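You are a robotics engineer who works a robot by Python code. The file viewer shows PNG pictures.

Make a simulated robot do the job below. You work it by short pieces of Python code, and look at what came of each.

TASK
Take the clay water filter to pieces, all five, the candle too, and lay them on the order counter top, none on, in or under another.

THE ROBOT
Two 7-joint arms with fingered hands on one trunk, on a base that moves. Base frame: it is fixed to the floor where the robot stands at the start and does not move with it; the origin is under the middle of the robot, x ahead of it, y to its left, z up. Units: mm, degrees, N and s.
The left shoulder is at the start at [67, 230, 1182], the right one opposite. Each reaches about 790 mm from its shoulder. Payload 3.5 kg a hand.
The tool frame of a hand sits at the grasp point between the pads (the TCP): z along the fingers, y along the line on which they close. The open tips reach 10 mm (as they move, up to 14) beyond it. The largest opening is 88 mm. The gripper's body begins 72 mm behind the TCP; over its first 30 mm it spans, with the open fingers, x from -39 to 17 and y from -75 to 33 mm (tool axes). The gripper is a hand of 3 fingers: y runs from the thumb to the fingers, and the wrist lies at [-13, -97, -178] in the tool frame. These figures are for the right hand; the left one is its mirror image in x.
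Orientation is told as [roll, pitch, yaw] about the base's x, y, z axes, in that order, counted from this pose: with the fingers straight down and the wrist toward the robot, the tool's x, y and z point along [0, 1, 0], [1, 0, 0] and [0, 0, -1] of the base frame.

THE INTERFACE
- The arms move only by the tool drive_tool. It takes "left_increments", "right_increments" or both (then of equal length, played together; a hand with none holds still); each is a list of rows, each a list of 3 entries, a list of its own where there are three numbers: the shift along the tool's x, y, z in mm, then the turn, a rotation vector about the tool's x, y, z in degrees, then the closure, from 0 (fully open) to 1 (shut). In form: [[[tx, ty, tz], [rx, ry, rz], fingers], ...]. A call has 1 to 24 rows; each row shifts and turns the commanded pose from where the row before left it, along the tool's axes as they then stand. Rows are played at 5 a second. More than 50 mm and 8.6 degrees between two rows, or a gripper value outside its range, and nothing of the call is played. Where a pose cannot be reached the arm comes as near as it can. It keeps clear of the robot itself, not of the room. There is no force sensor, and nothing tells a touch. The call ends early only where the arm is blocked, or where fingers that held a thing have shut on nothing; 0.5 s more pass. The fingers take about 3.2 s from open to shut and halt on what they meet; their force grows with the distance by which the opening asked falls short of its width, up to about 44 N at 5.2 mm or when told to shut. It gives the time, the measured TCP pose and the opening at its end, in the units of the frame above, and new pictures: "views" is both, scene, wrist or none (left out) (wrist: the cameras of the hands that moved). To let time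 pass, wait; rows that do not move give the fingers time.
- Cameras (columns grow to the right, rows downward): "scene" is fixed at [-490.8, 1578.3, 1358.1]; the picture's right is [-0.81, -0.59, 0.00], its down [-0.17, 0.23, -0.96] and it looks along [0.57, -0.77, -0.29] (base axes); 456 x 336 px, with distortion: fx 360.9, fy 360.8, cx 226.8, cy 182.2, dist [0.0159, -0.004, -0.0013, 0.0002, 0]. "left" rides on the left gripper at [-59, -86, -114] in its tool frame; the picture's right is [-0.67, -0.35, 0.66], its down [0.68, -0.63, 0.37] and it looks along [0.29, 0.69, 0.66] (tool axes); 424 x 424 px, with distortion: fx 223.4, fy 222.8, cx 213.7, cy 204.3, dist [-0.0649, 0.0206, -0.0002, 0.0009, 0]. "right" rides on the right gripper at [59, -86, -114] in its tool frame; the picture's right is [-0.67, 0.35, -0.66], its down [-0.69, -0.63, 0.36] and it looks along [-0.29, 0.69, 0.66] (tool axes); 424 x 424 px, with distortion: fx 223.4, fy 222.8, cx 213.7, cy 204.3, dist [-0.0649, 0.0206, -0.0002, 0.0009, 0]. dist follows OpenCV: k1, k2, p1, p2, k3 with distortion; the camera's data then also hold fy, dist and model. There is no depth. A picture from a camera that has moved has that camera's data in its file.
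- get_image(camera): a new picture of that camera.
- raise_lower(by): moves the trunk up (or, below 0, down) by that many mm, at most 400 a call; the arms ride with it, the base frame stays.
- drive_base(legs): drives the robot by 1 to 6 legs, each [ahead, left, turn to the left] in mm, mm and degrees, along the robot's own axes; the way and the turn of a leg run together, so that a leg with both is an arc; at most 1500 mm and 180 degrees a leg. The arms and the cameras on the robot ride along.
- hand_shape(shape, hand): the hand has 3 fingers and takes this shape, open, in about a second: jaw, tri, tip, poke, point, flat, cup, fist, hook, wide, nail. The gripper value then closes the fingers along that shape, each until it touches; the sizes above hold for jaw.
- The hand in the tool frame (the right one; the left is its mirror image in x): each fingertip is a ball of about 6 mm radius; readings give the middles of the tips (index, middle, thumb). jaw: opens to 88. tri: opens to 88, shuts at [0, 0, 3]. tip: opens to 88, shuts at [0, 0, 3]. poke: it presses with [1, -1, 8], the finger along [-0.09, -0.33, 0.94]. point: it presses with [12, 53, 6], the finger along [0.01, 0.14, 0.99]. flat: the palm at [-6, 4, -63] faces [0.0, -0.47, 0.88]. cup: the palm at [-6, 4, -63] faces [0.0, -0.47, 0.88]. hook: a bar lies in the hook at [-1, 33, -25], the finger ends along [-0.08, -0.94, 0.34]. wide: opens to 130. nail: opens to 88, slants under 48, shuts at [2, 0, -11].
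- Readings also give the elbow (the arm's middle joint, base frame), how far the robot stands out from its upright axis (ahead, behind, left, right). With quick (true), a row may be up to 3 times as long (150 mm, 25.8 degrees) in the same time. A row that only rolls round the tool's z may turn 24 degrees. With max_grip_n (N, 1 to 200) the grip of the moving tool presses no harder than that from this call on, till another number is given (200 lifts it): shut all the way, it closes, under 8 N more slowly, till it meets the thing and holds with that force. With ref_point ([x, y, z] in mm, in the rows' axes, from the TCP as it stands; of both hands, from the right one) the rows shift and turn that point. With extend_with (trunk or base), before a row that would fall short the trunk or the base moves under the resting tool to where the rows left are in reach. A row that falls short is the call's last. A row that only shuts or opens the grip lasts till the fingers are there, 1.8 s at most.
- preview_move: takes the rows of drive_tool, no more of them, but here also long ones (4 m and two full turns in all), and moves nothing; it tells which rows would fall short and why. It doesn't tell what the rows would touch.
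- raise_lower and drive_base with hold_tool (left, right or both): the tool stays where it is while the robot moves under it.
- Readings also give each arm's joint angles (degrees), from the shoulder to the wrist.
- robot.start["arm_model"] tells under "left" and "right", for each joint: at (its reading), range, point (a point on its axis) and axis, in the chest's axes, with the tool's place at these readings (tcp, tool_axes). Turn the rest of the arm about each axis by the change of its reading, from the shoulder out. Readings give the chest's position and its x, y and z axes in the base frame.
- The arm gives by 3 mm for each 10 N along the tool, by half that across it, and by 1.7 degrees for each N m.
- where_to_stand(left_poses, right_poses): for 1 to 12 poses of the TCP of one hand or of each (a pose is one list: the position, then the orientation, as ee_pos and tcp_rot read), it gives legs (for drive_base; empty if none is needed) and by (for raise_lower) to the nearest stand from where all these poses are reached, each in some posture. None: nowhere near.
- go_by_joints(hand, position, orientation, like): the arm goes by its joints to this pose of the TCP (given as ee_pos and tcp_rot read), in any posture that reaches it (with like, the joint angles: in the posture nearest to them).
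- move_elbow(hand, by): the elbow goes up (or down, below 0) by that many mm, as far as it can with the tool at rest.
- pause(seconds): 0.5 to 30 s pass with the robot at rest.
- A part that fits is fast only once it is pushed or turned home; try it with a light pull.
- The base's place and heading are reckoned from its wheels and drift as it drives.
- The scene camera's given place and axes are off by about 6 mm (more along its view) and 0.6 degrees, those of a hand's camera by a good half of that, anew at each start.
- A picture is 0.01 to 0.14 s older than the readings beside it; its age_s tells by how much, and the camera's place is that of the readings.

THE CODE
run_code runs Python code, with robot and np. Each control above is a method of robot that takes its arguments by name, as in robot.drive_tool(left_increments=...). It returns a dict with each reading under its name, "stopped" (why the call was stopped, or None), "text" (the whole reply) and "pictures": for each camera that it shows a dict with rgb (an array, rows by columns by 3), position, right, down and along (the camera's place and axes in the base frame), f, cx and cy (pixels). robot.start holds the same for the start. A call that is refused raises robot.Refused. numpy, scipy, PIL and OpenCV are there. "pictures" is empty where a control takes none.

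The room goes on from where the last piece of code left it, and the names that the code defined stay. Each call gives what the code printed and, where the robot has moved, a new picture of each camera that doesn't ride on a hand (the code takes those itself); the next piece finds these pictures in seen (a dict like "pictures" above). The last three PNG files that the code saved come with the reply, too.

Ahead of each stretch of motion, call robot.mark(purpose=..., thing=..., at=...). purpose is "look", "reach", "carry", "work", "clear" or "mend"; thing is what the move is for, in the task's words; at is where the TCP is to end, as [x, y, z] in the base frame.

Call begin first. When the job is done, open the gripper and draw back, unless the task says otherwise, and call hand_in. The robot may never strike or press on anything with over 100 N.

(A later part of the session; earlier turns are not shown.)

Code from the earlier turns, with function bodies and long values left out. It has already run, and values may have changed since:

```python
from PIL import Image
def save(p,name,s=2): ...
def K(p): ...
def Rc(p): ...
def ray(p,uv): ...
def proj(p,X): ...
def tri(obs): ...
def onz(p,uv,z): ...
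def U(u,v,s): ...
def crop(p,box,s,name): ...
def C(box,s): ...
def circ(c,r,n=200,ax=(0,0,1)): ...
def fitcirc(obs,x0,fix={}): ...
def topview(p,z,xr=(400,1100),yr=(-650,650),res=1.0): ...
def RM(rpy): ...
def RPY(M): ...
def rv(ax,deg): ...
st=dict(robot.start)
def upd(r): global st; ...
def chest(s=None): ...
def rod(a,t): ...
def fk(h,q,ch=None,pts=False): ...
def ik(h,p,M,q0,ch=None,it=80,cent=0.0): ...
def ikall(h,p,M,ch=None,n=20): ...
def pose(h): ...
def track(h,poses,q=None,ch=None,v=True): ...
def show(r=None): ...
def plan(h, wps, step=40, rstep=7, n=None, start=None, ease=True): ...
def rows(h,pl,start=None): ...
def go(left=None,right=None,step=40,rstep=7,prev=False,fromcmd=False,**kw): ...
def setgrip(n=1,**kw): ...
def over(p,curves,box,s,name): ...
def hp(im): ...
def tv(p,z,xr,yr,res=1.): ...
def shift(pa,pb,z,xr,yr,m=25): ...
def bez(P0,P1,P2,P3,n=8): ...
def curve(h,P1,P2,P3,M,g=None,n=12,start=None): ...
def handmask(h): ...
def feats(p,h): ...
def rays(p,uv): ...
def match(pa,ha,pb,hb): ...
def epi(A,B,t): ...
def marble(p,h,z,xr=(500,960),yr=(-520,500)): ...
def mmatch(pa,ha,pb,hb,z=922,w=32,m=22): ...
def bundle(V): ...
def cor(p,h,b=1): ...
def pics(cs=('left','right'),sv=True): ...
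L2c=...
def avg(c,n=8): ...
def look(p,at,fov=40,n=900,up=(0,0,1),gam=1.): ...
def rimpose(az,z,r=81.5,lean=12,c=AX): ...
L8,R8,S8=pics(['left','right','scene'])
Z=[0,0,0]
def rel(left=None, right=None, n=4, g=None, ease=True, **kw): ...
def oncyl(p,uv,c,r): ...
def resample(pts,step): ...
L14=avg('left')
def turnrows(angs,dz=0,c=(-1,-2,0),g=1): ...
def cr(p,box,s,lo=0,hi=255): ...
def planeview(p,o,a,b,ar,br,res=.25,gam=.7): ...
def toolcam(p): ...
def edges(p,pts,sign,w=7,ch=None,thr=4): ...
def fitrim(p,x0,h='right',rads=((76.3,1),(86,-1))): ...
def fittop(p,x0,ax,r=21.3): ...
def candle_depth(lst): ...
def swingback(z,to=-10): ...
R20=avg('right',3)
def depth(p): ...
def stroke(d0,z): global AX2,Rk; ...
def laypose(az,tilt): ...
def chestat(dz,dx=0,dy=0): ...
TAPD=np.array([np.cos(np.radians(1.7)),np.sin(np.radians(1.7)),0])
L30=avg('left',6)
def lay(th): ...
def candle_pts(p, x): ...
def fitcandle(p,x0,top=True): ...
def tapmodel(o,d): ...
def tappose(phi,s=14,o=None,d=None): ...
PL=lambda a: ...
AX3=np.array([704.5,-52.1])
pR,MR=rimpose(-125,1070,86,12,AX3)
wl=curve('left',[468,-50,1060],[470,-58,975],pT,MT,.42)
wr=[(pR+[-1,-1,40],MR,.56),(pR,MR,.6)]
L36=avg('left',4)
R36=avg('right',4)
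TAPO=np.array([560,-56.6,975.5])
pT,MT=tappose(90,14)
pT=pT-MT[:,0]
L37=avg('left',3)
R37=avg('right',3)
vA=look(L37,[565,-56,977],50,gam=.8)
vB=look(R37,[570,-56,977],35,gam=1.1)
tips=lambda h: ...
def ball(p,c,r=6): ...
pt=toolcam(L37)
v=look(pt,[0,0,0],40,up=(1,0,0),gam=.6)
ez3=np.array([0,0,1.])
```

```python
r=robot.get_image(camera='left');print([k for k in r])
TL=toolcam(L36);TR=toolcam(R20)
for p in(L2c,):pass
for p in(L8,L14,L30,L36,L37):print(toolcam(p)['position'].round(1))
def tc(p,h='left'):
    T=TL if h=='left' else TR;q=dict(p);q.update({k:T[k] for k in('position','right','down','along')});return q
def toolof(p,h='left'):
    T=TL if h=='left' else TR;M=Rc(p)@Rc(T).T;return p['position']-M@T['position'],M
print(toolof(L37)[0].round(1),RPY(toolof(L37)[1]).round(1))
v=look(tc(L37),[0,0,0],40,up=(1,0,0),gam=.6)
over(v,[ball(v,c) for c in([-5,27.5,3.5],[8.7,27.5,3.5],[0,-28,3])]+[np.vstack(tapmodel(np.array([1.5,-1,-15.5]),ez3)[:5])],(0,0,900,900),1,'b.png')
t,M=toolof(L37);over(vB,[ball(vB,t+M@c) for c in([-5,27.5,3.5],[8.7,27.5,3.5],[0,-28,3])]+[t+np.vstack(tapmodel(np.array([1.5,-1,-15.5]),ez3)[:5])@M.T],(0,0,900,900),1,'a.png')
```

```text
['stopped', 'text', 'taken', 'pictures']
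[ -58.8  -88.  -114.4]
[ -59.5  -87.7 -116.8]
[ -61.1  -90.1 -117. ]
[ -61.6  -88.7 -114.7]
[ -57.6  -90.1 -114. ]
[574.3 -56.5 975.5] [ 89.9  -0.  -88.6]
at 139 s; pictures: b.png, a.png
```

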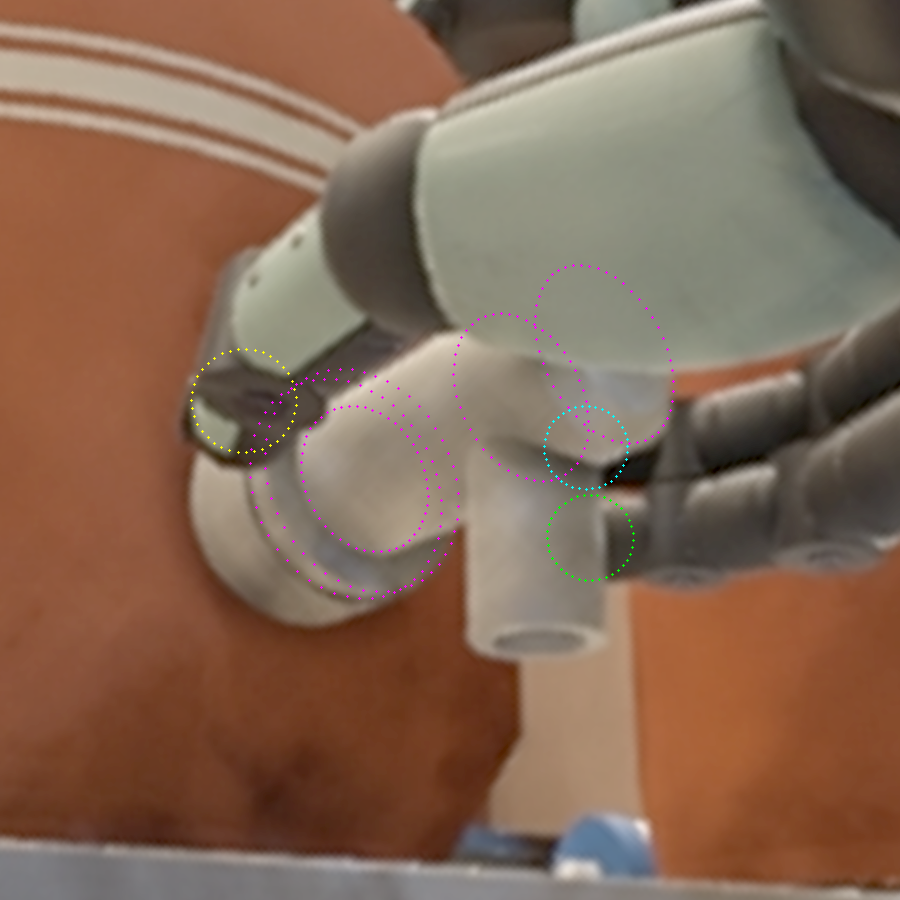

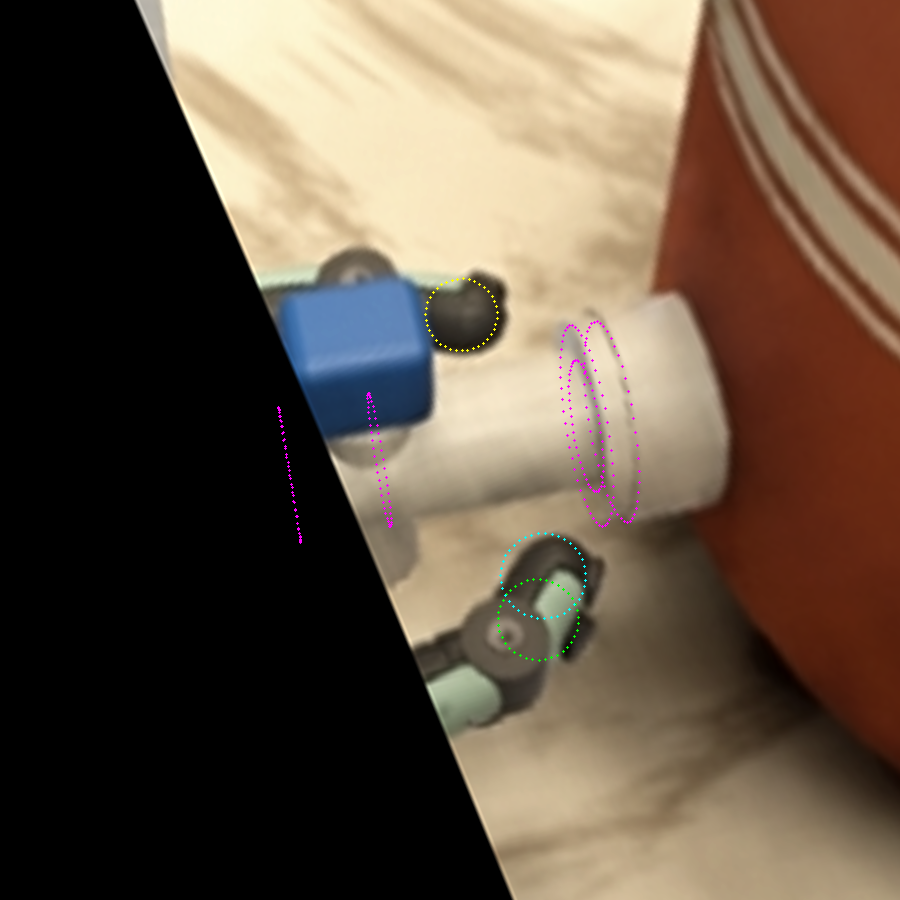

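```python
r=setgrip(left=1,right=1,max_grip_n=30,n=2);show();print(st['left_fingertips'],st['right_fingertips'])
L38=avg('left',3);R38=avg('right',3)
robot.mark(purpose='work',thing='tap of the clay water filter',at=[571,-56,975])
rw=turnrows([-3,-6,-6,-5],dz=-4,c=(1.3,-1,0))
dn=(pose('right')[1].T@[0,0,-1.5]).tolist()
r=upd(robot.drive_tool(left_increments=rw,right_increments=[[dn,Z,1]]*2+[[Z,Z,1]]*2));show();print(st['left_fingertips'],st['right_fingertips'])
L39=avg('left',3);R39=avg('right',3)
def two(ps,at,fov,gam,name,f=lambda p:p,up=(0,0,1)):Image.fromarray(np.hstack([look(f(p),at,fov,700,up=up,gam=gam)['rgb'] for p in ps])).save(name)
two((R38,R39),[580,-56,977],30,1.1,'a.png');two((L38,L39),[0,0,0],40,.7,'b.png',tc,(1,0,0))
```

```text
t 141.7 stop None base [37.0, -59.1, 0.2] chest [54.6, -60.8, 1154.8] [-232.0, 223.0]
  left [574.5, -57.0, 974.0] [90.0, 0.1, -88.6] gap 11.7 q [67.4, 43.6, -82.6, 116.4, -17.7, -63.3, 30.9] elb [358.5, 314.0, 1054.3]
  right [654.2, -122.8, 1070.1] [0.2, -11.5, 54.9] gap 1.5 q [74.0, 38.9, -32.4, 81.8, 99.6, -83.2, 15.6] elb [389.1, -408.3, 1099.8]
[[-4.0, 9.1, 2.5], [9.4, 10.9, 3.1], [-0.2, -16.1, 1.3]] [[5.3, 5.0, 3.0], [-10.9, 5.6, 2.5], [-1.0, -9.0, 2.7]]
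t 143.0 stop None base [37.0, -59.1, 0.2] chest [54.6, -61.1, 1155.3] [-232.0, 223.0]
  left [572.3, -58.2, 972.7] [90.0, -19.5, -88.7] gap 10.1 q [56.9, 40.1, -76.2, 112.0, -38.3, -61.6, 51.3] elb [333.2, 309.1, 1006.2]
  right [654.8, -123.2, 1067.4] [0.2, -11.6, 55.0] gap 1.6 q [73.8, 38.9, -32.4, 82.0, 99.5, -83.0, 15.5] elb [387.6, -405.0, 1099.6]
[[-4.9, 7.3, 3.2], [9.3, 11.5, 3.8], [4.9, -14.7, 1.9]] [[6.4, 5.7, 3.3], [-10.9, 5.6, 2.5], [-1.0, -9.0, 2.7]]
at 143 s; pictures: scene, a.png, b.png
```

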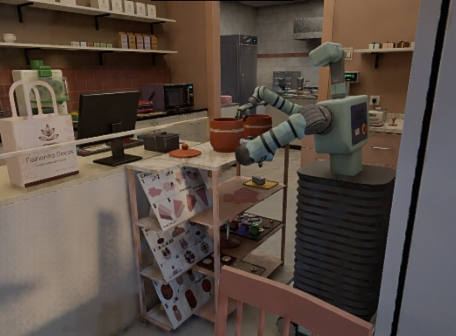

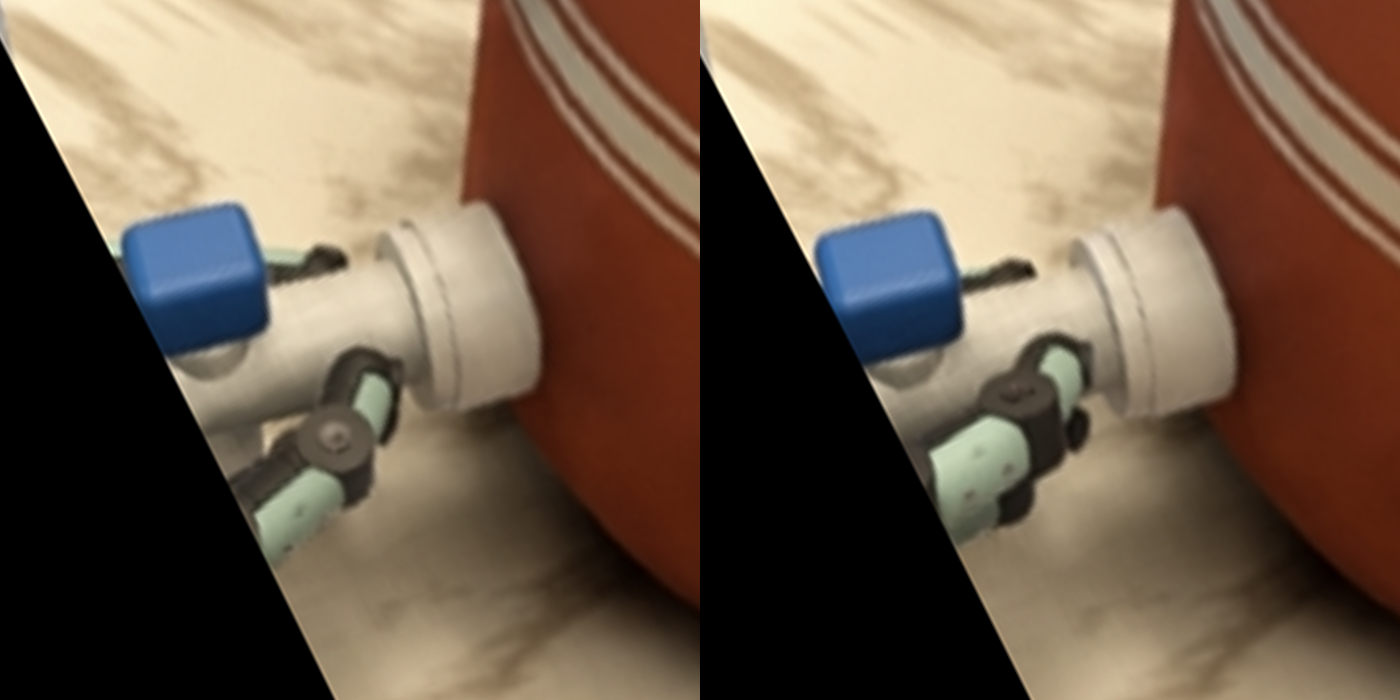

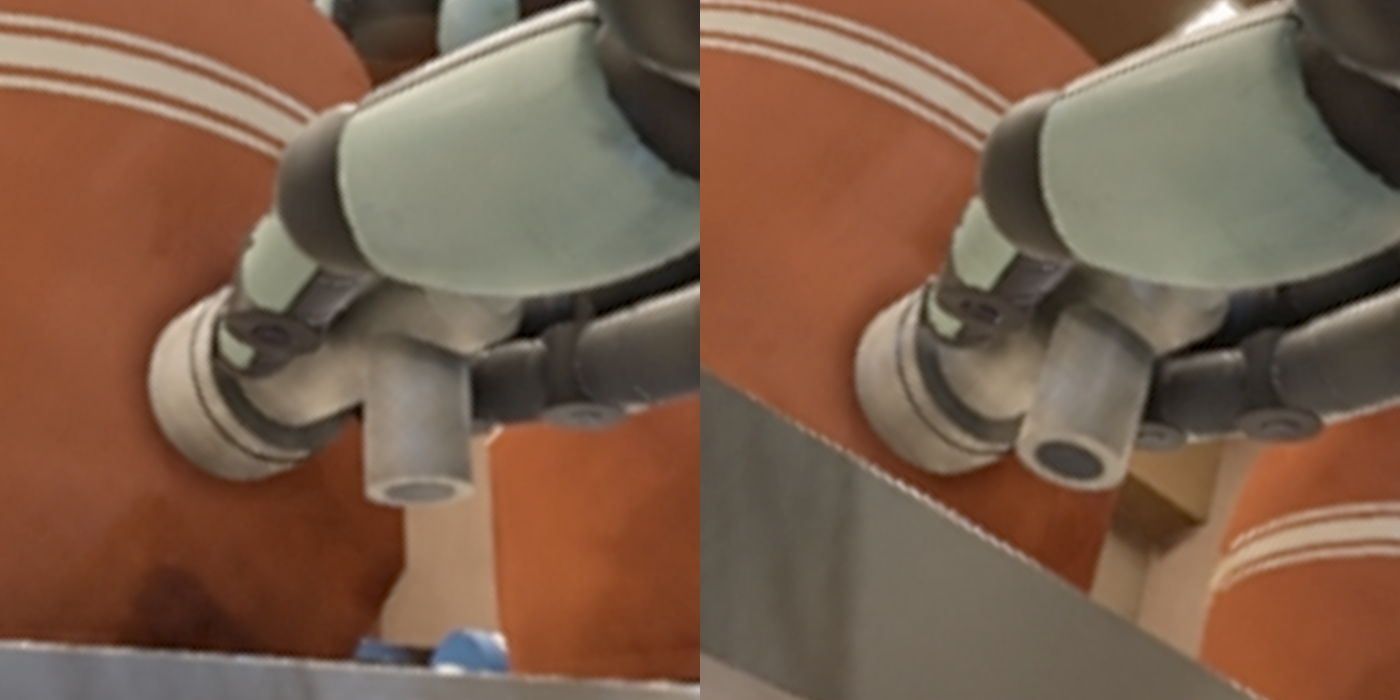

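```python
rw=turnrows([5,8,7],dz=0,c=(1.3,-1,0))+[[[0,0,-2.5],Z,1]]*3
dn=(pose('right')[1].T@[0,0,-1.5]).tolist()
r=upd(robot.drive_tool(left_increments=rw,right_increments=[[dn,Z,1]]*3+[[Z,Z,1]]*3,max_grip_n=40));show();print(st['left_fingertips'],st['right_fingertips'])
L40=avg('left',3);R40=avg('right',3)
print([toolof(p)[0].round(1) for p in(L38,L39,L40)],[p['position'].round(1) for p in(R38,R39,R40)])
two((R38,R40),[580,-56,977],30,1.1,'a.png');two((L38,L40),[0,0,0],40,.7,'b.png',tc,(1,0,0));save(R40,'c.png')
```

```text
t 144.6 stop None base [37.1, -59.1, 0.2] chest [55.6, -60.5, 1154.0] [-232.0, 223.0]
  left [570.5, -57.7, 974.1] [89.9, 0.0, -88.3] gap 7.6 q [66.4, 43.6, -81.7, 117.5, -17.1, -64.0, 29.7] elb [356.0, 314.1, 1052.2]
  right [653.2, -123.8, 1068.1] [0.3, -11.7, 55.1] gap 1.1 q [73.8, 39.0, -32.3, 82.3, 99.4, -82.9, 15.6] elb [385.4, -404.7, 1099.7]
[[-6.3, 8.7, 2.8], [10.5, 11.8, 4.3], [-1.0, -13.9, 2.0]] [[4.7, 4.4, 2.2], [-9.1, 5.5, 2.5], [0.1, -8.2, 2.3]]
[array([573.9, -57.7, 974.1]), array([571.7, -56.6, 974.6]), array([569.8, -55.9, 975.5])] [array([ 548.7, -175.1, 1162.2]), array([ 548. , -175.9, 1161.2]), array([ 548. , -177.3, 1159.4])]
at 145 s; pictures: scene, a.png, b.png, c.png
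```

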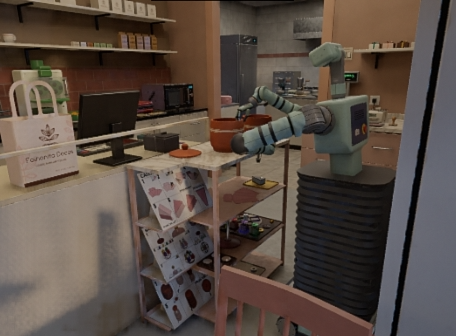

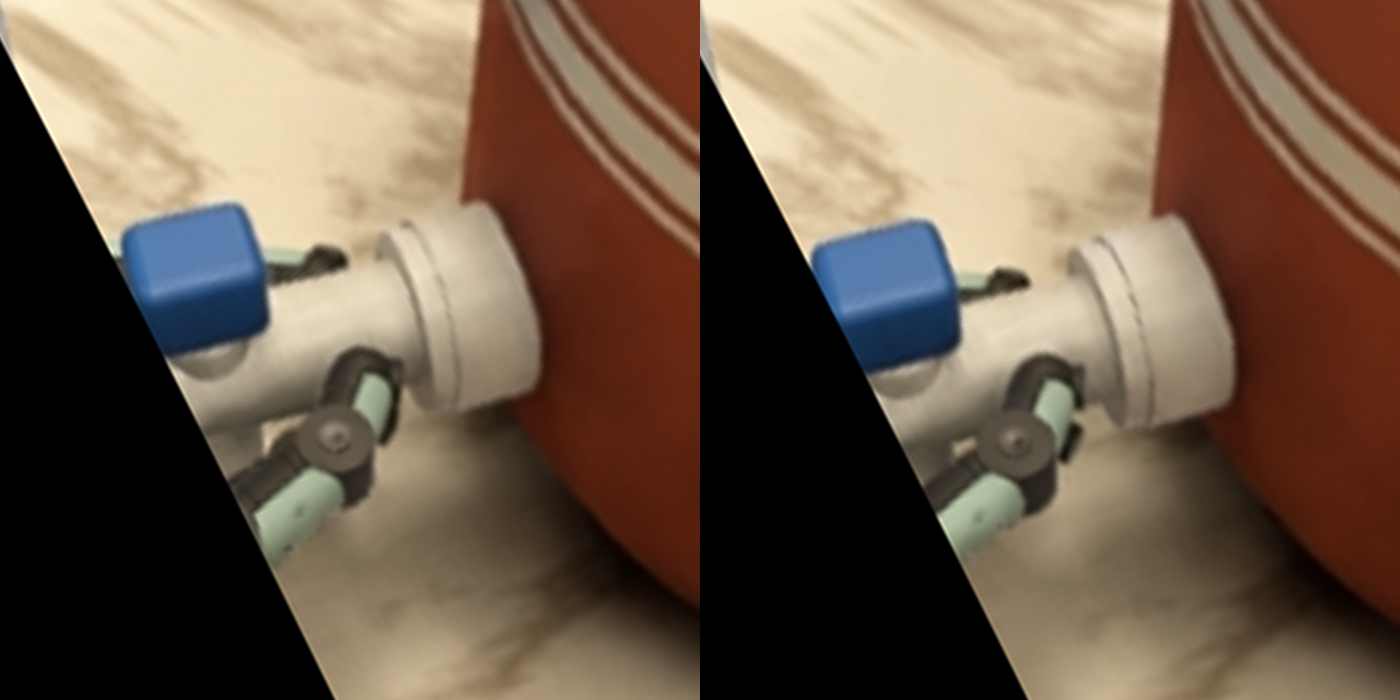

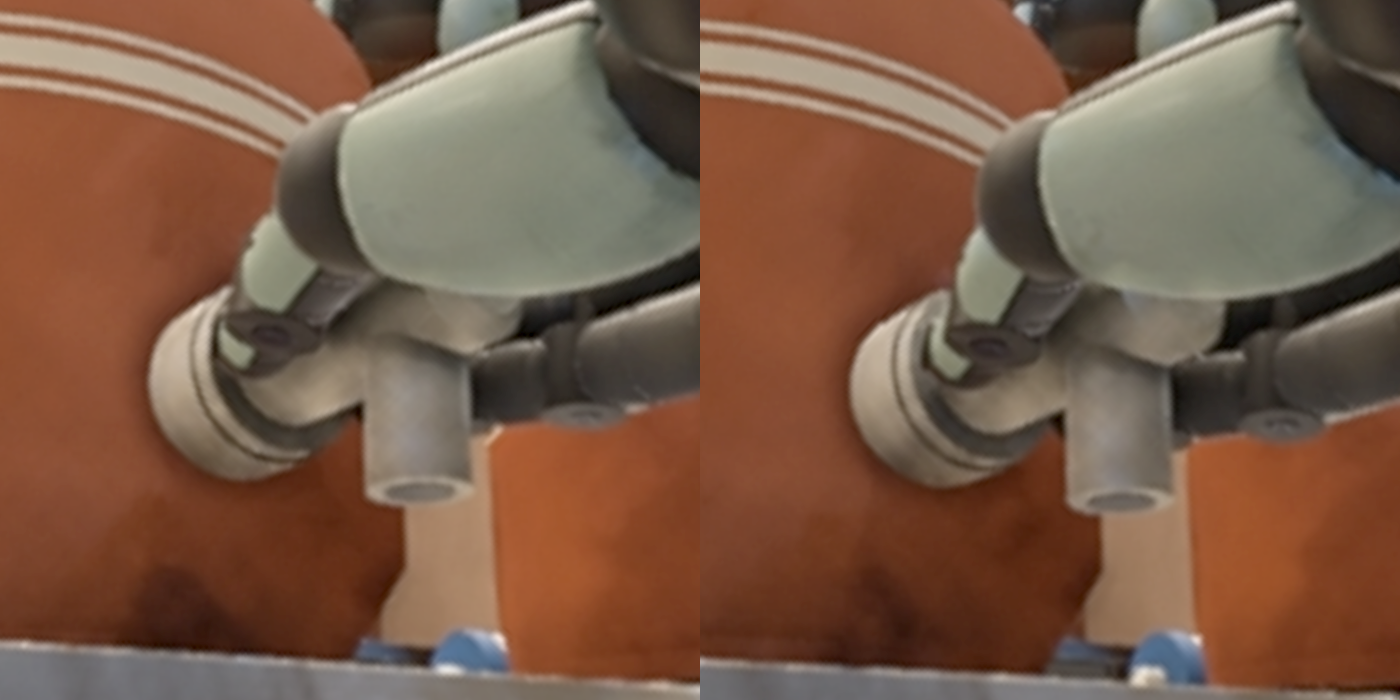

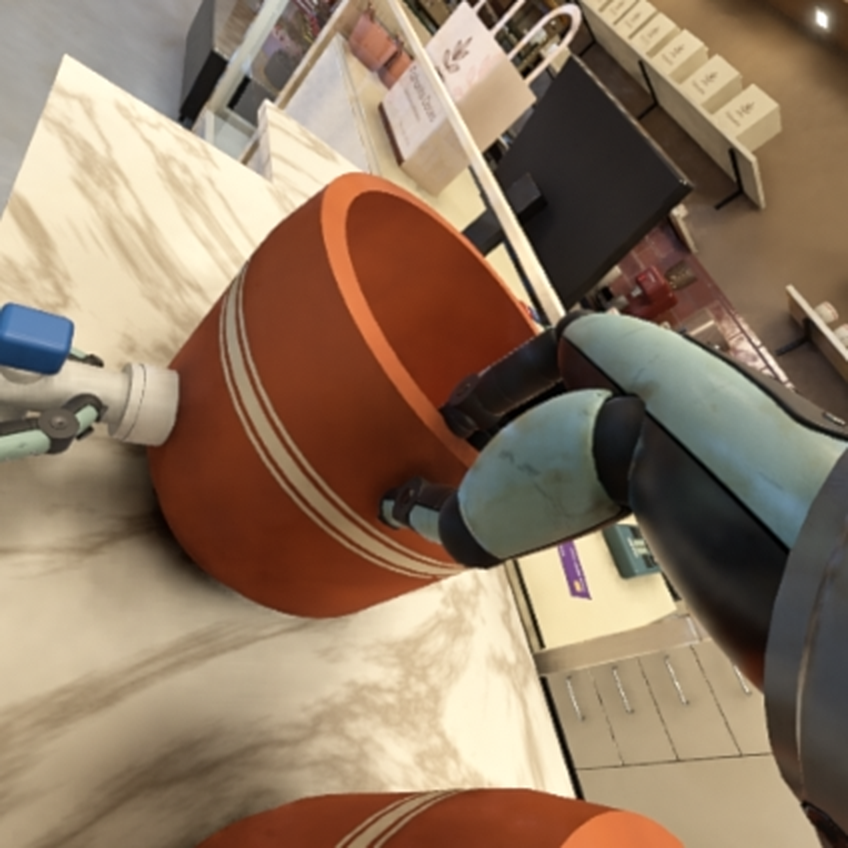

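```python
dn=(pose('right')[1].T@[0,0,-1.]).tolist()
r=upd(robot.drive_tool(left_increments=[[[0,0,-2],Z,1]]*3,right_increments=[[dn,Z,1]]*2+[[Z,Z,1]]));show();print(st['left_fingertips'],st['right_fingertips'])
L41=avg('left',3);R41=avg('right',3)
print([toolof(p)[0].round(1) for p in(L38,L40,L41)],[p['position'].round(1) for p in(R38,R40,R41)])
two((R40,R41),[580,-56,977],30,1.1,'a.png');two((L40,L41),[0,0,0],40,.7,'b.png',tc,(1,0,0))
```

```text
t 145.4 stop None base [37.0, -59.1, 0.2] chest [55.7, -61.6, 1154.2] [-232.0, 223.0]
  left [566.3, -57.3, 974.7] [89.9, 0.1, -88.2] gap 7.6 q [66.0, 43.6, -81.6, 118.1, -17.0, -64.7, 29.4] elb [356.4, 313.5, 1050.1]
  right [652.6, -123.7, 1066.8] [0.1, -11.9, 55.2] gap 1.6 q [73.7, 39.0, -32.3, 82.5, 99.5, -82.9, 15.5] elb [386.3, -405.9, 1099.0]
[[-5.7, 11.3, 3.9], [9.7, 13.0, 3.7], [-2.1, -13.1, 2.0]] [[4.7, 4.4, 2.2], [-9.1, 5.5, 2.5], [0.2, -9.2, 0.9]]
[array([573.9, -57.7, 974.1]), array([569.8, -55.9, 975.5]), array([567.4, -56.4, 974.9])] [array([ 548.7, -175.1, 1162.2]), array([ 548. , -177.3, 1159.4]), array([ 545.8, -178.1, 1160.8])]
at 145 s; pictures: scene, a.png, b.png
```

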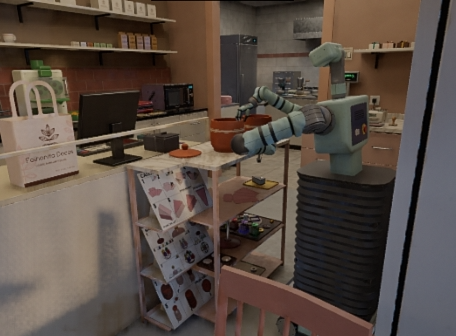

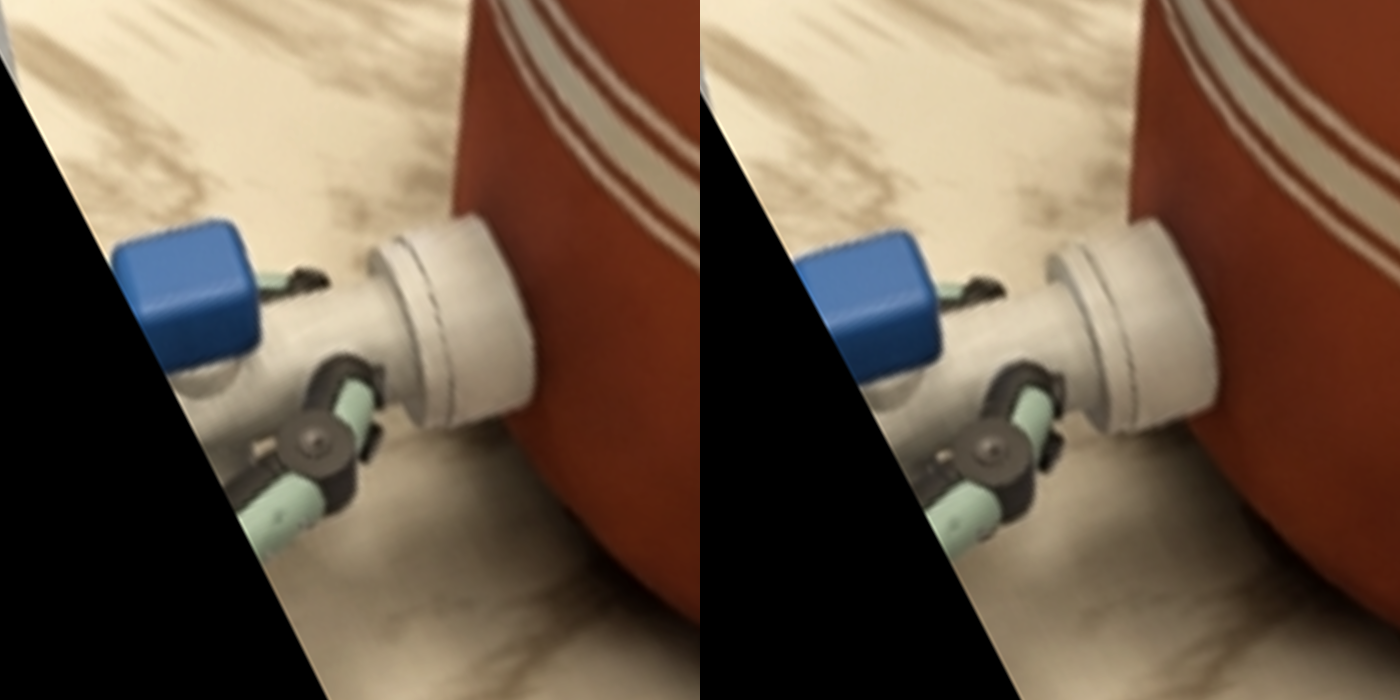

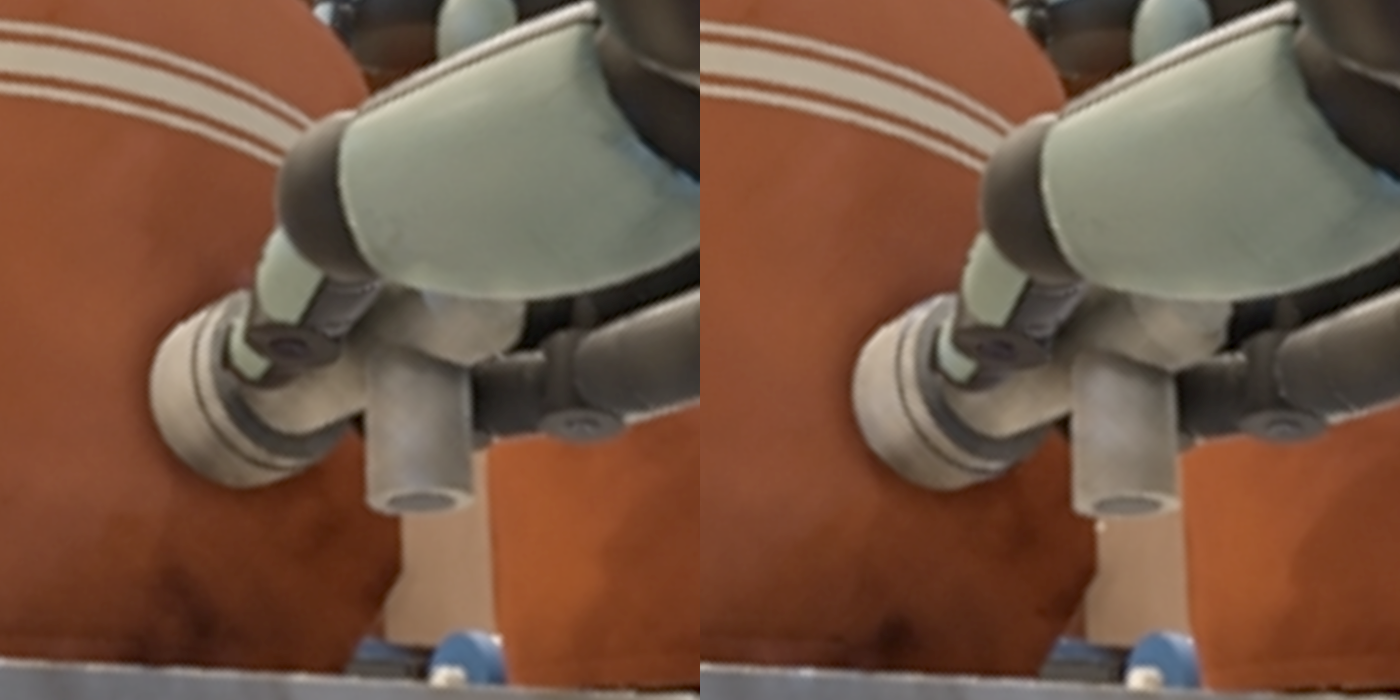

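```python
up_=(pose('right')[1].T@[0,0,1.5]).tolist()
rw=[[[0,0,5.2],Z,1]]*2+turnrows([-5,-7,-7,-7,-7],c=(1.0,-1,0))
r=upd(robot.drive_tool(left_increments=rw,right_increments=[[up_,Z,1]]*2+[[Z,Z,1]]*5,max_grip_n=44));show();print(st['left_fingertips'],st['right_fingertips'])
L42=avg('left',3);R42=avg('right',3)
print([toolof(p)[0].round(1) for p in(L41,L42)],[p['position'].round(1) for p in(R41,R42)])
two((R41,R42),[580,-56,977],30,1.1,'a.png');two((L41,L42),[0,0,0],40,.7,'b.png',tc,(1,0,0))
```

```text
t 147.3 stop None base [37.1, -59.1, 0.2] chest [54.9, -59.8, 1154.7] [-232.0, 223.0]
  left [570.2, -56.8, 971.3] [90.1, -32.4, -88.8] gap 7.3 q [51.2, 36.6, -72.8, 108.7, -49.9, -63.4, 65.9] elb [316.4, 300.4, 978.6]
  right [654.0, -122.1, 1068.3] [0.2, -11.7, 55.1] gap 1.1 q [73.8, 38.8, -32.4, 81.8, 99.4, -82.8, 15.3] elb [386.7, -400.3, 1100.8]
[[-5.6, 6.3, 1.5], [10.7, 14.7, 3.4], [6.1, -13.2, 1.1]] [[4.7, 4.4, 2.2], [-9.1, 5.5, 2.5], [-0.3, -7.5, 0.6]]
[array([567.4, -56.4, 974.9]), array([568.8, -58.2, 973.6])] [array([ 545.8, -178.1, 1160.8]), array([ 548.9, -176.5, 1160.6])]
at 147 s; pictures: scene, a.png, b.png
```

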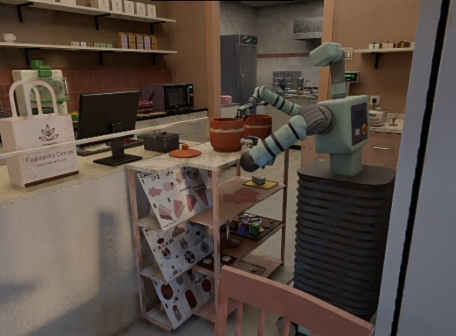

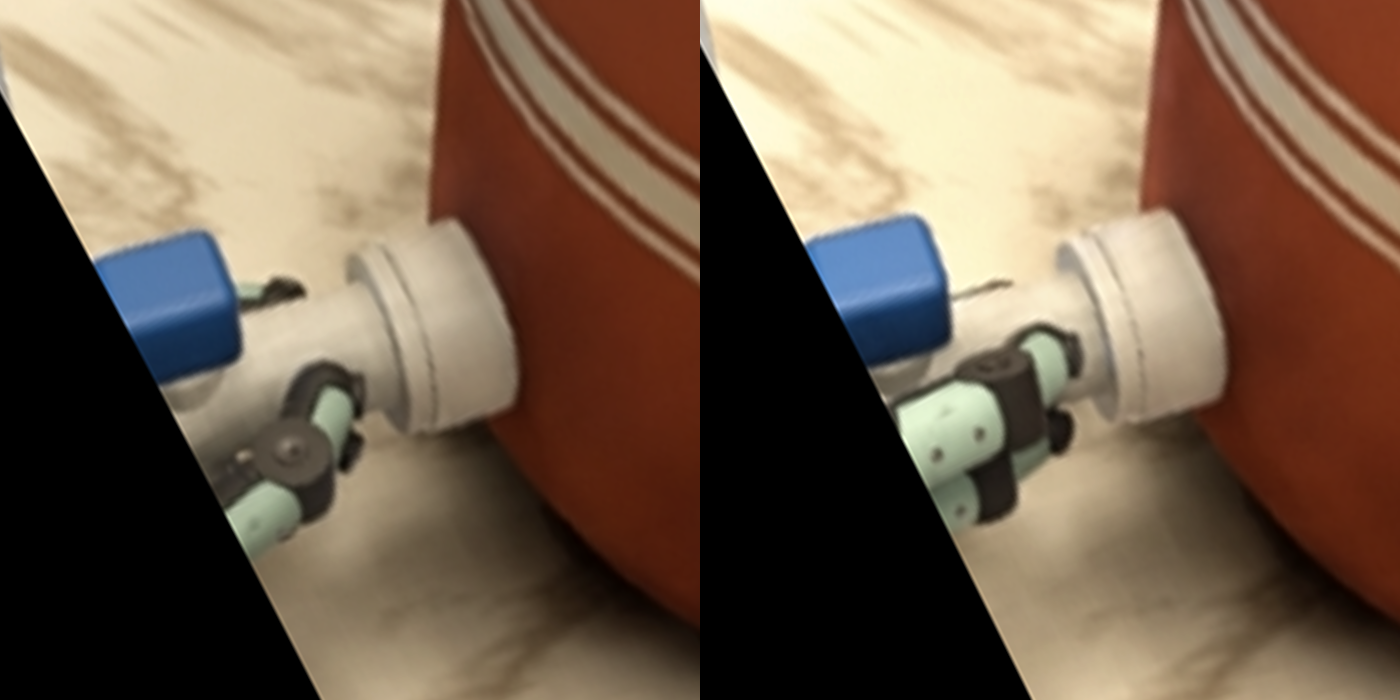

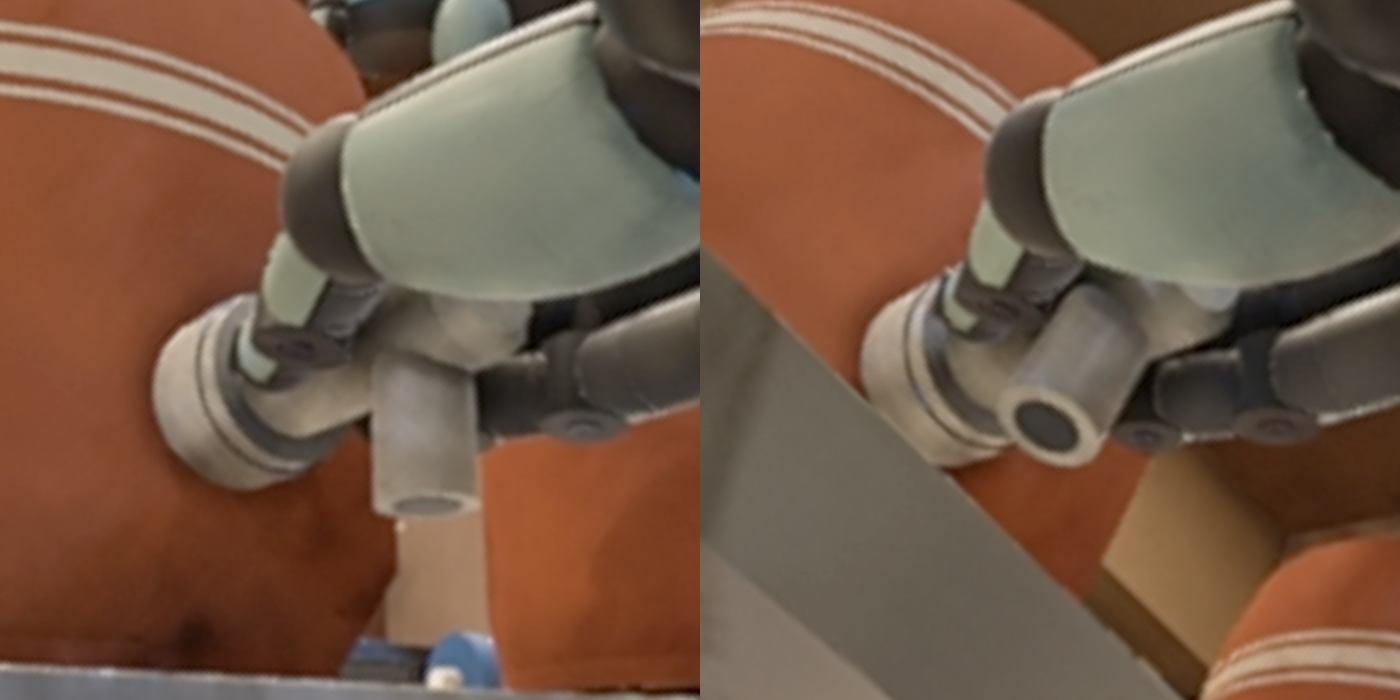

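```python
r=upd(robot.drive_tool(left_increments=turnrows([-5,-6,-5],dz=1.5,c=(1.0,-1,0))));show();print(st['left_fingertips'],st['right_fingertips'])
L43=avg('left',3);R43=avg('right',3)
print([toolof(p)[0].round(1) for p in(L42,L43)],[p['position'].round(1) for p in(R42,R43)])
two((R42,R43),[580,-56,977],30,1.1,'a.png');two((L42,L43),[0,0,0],40,.7,'b.png',tc,(1,0,0))
```

```text
t 148.2 stop None base [37.0, -59.1, 0.2] chest [53.7, -61.0, 1154.7] [-232.0, 223.0]
  left [570.5, -57.7, 973.8] [90.2, -48.2, -88.9] gap 6.8 q [45.6, 31.0, -68.4, 103.2, -61.3, -67.1, 84.1] elb [298.8, 282.5, 947.8]
  right [653.2, -121.5, 1069.3] [0.2, -11.7, 55.1] gap 1.3 q [73.9, 38.7, -32.5, 81.7, 99.3, -82.7, 15.3] elb [386.7, -400.3, 1100.8]
[[-5.9, 4.9, 1.7], [10.7, 14.7, 3.4], [8.7, -11.9, 1.2]] [[4.7, 4.4, 2.2], [-9.1, 5.5, 2.5], [-0.3, -7.5, 0.6]]
[array([568.8, -58.2, 973.6]), array([570. , -56.3, 974.4])] [array([ 548.9, -176.5, 1160.6]), array([ 548.6, -175.3, 1160.6])]
at 148 s; pictures: scene, a.png, b.png
```

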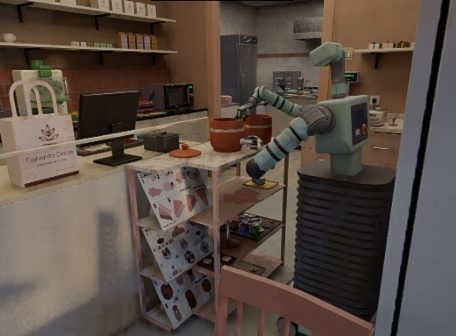

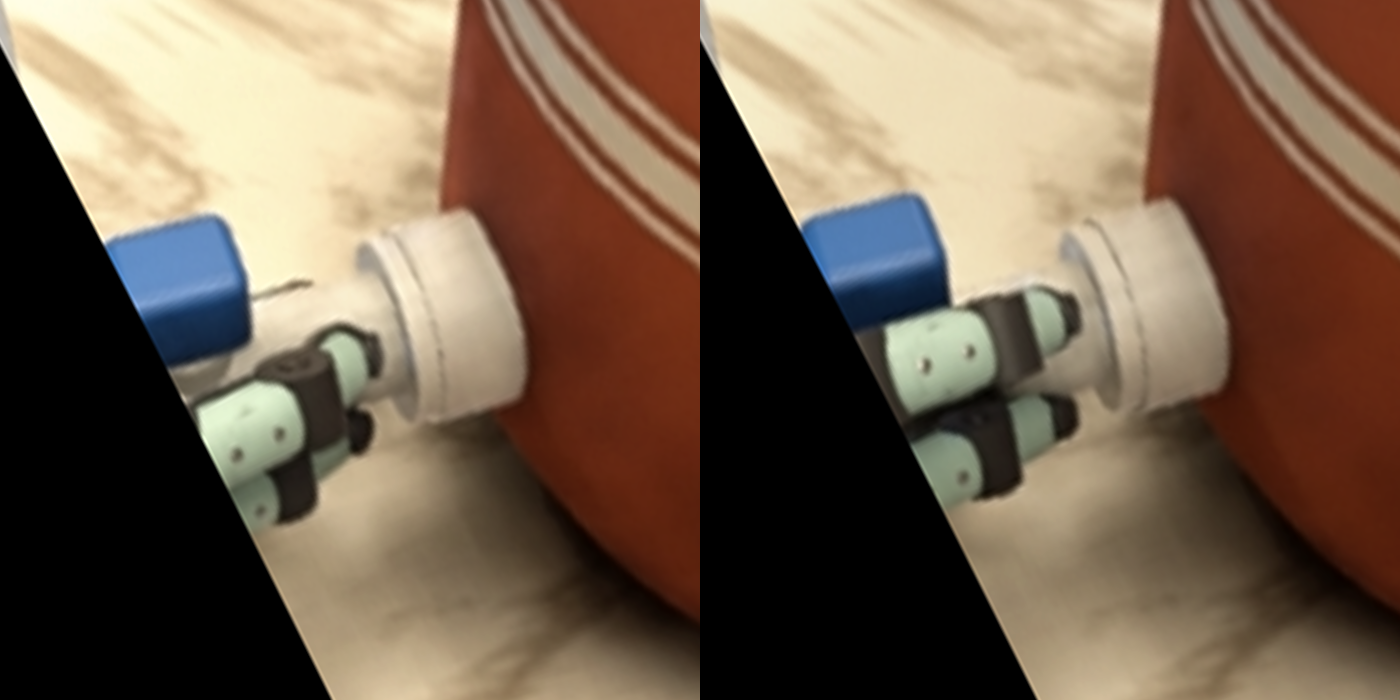

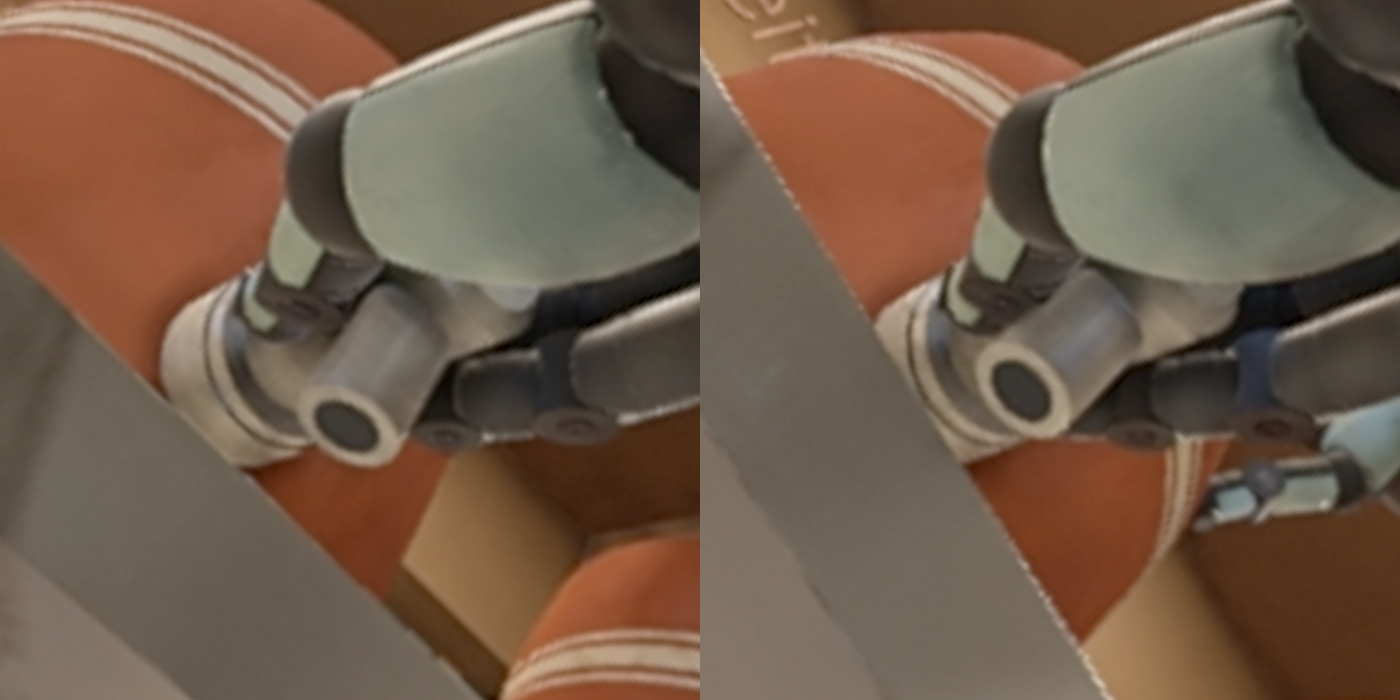

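```python
r=upd(robot.drive_tool(left_increments=turnrows([-4,-4,-4],c=(1.0,-1,0))));show();print(st['left_fingertips'],st['right_fingertips'])
L44=avg('left',3);R44=avg('right',3)
print([toolof(p)[0].round(1) for p in(L43,L44)],[p['position'].round(1) for p in(R43,R44)])
two((R43,R44),[580,-56,977],30,1.1,'a.png');two((L43,L44),[0,0,0],40,.7,'b.png',tc,(1,0,0))
```

```text
t 149.2 stop None base [37.0, -59.1, 0.2] chest [52.5, -59.0, 1155.5] [-232.0, 223.0]
  left [571.6, -56.5, 978.8] [93.5, -61.0, -91.3] gap 9.7 q [43.3, 26.2, -66.1, 98.3, -67.4, -73.6, 99.0] elb [287.1, 264.9, 935.6]
  right [652.1, -121.5, 1067.0] [0.1, -11.7, 55.1] gap 1.3 q [73.7, 38.6, -32.5, 81.6, 99.2, -82.7, 15.1] elb [388.9, -406.0, 1096.7]
[[-4.5, 8.2, 3.3], [11.0, 6.0, 1.2], [-16.2, 0.3, -4.9]] [[4.7, 4.4, 2.2], [-9.1, 5.5, 2.5], [1.5, -7.6, 0.6]]
[array([570. , -56.3, 974.4]), array([570.8, -55.1, 979.8])] [array([ 548.6, -175.3, 1160.6]), array([ 546.3, -175.7, 1161.3])]
at 149 s; pictures: scene, a.png, b.png
```

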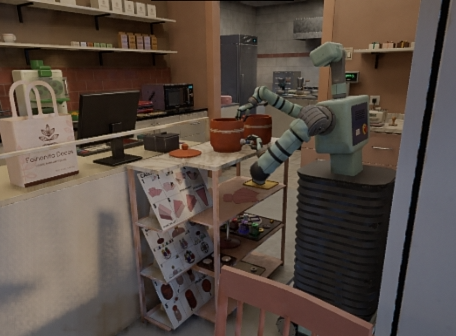

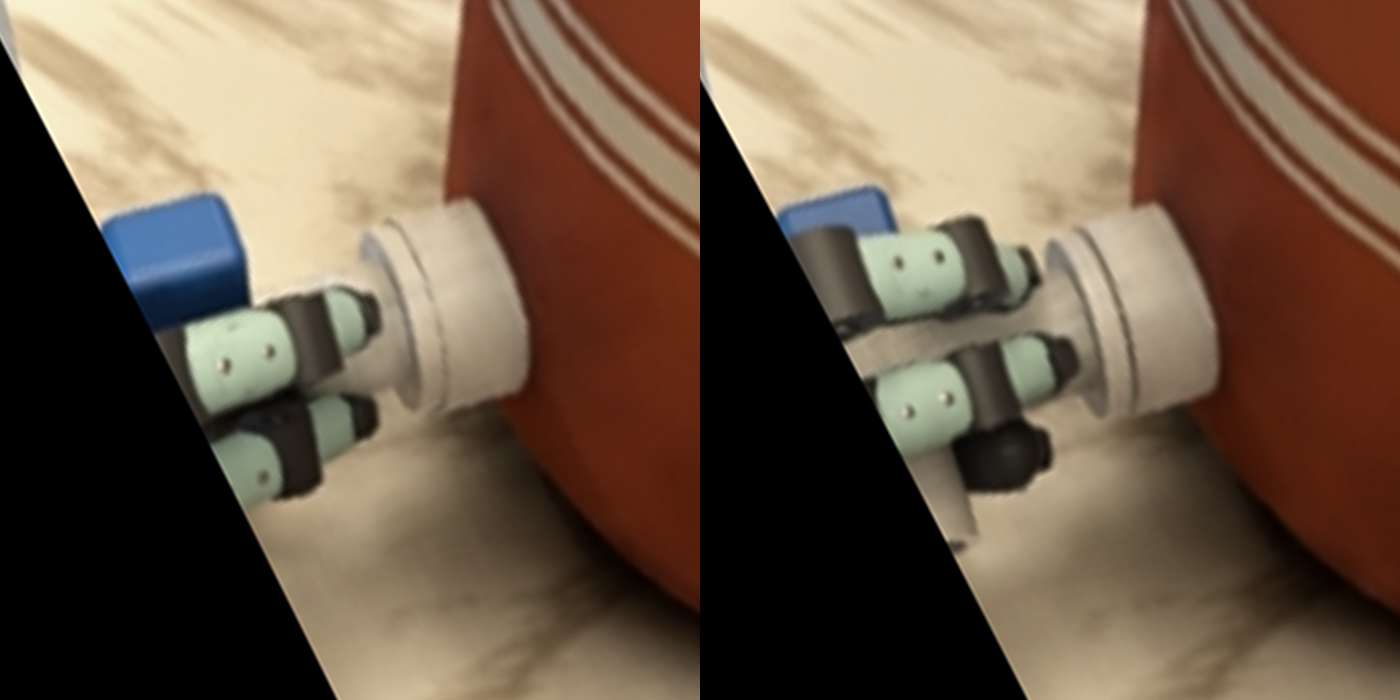

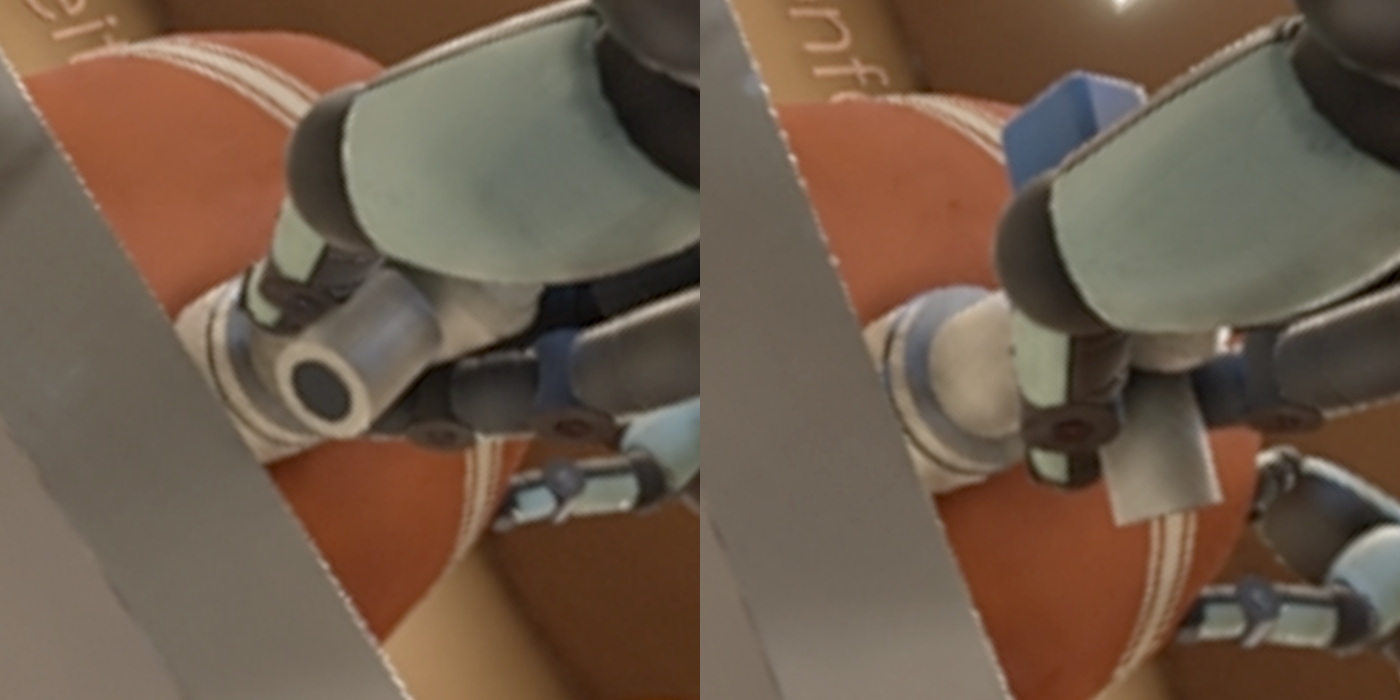

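```python
robot.mark(purpose='work',thing='tap of the clay water filter',at=[555,-57,975])
r=setgrip(left=.55);show();print(st['left_fingertips'])
L45=avg('left',4);R45=avg('right',4)
def tapfull(o,d,ang,gap=0):
    # ang: anticlockwise turn from upright
    up=np.array([0,0,1.]);up=up-d*(up@d);up=rv(d,-ang+1e-9)@(up/np.linalg.norm(up));sd=np.cross(d,up);c=o-d*gap
    A=[circ(c+d*s,r,50,d) for s,r in((-14,10.5),(33,10.5),(33,15.5),(37,15.5))]
    B=[circ(o+d*s,16,50,d) for s in(37.3,50)]
    Sp=[circ(c-up*29,7,30,up)]
    cs=[c+d*a+sd*b+up*h for a,b,h in[(-9.5,-7,35),(9.5,-7,35),(9.5,7,35),(-9.5,7,35),(-9.5,-7,35),(-9.5,-7,19),(9.5,-7,19),(9.5,7,19),(-9.5,7,19),(-9.5,-7,19)]]
    Lv=[np.linspace(a,b,12) for a,b in zip(cs[:-1],cs[1:])]
    return [np.vstack(A),np.vstack(B),np.vstack(Sp),np.vstack(Lv)]
def showtap(Lp,Rp,o,d,ang,gap,dR=(0,0,0)):
    for p,nm,fov,gm,dd in((Lp,'a.png',42,.7,(0,0,0)),(Rp,'b.png',30,1.1,dR)):
        v=look(p,o+d*15,fov,gam=gm);over(v,tapfull(o+dd,d,ang,gap),(0,0,900,900),1,nm)
x,e=fitrim(R45,[703,-52,1091,0,0],'right',((79.4,1),(89.1,-1)));print(x[:3].round(1),np.degrees(x[3:]).round(1),e)
x,e=fitrim(R37,[703,-52,1091,0,0],'right',((79.4,1),(89.1,-1)));print(x[:3].round(1),np.degrees(x[3:]).round(1),e)
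print(toolof(L45)[0].round(1))
showtap(L45,R45,np.array([555,-56.5,976]),TAPD,75,.5)
```

```text
t 151.4 stop None base [37.0, -59.1, 0.2] chest [50.4, -59.9, 1154.7] [-232.0, 223.0]
  left [569.0, -56.7, 974.7] [90.0, -61.2, -88.7] gap 40.3 q [42.8, 26.2, -66.1, 99.1, -66.0, -73.0, 98.1] elb [287.1, 264.8, 930.0]
  right [652.3, -121.6, 1067.0] [0.1, -11.7, 55.1] gap 1.3 q [73.8, 38.5, -32.5, 81.3, 99.3, -82.7, 14.9] elb [388.9, -402.8, 1098.8]
[[-5.0, 25.7, 2.9], [8.7, 26.1, 2.7], [0.0, -27.2, 2.3]]
[ 696.1  -51.7 1094.2] [0.2 0.3] 0.19649520654050745
[ 700.7  -55.3 1094.4] [0.  0.6] 0.17458720203096137
[569.  -54.8 975.3]
at 151 s; pictures: scene, a.png, b.png
```

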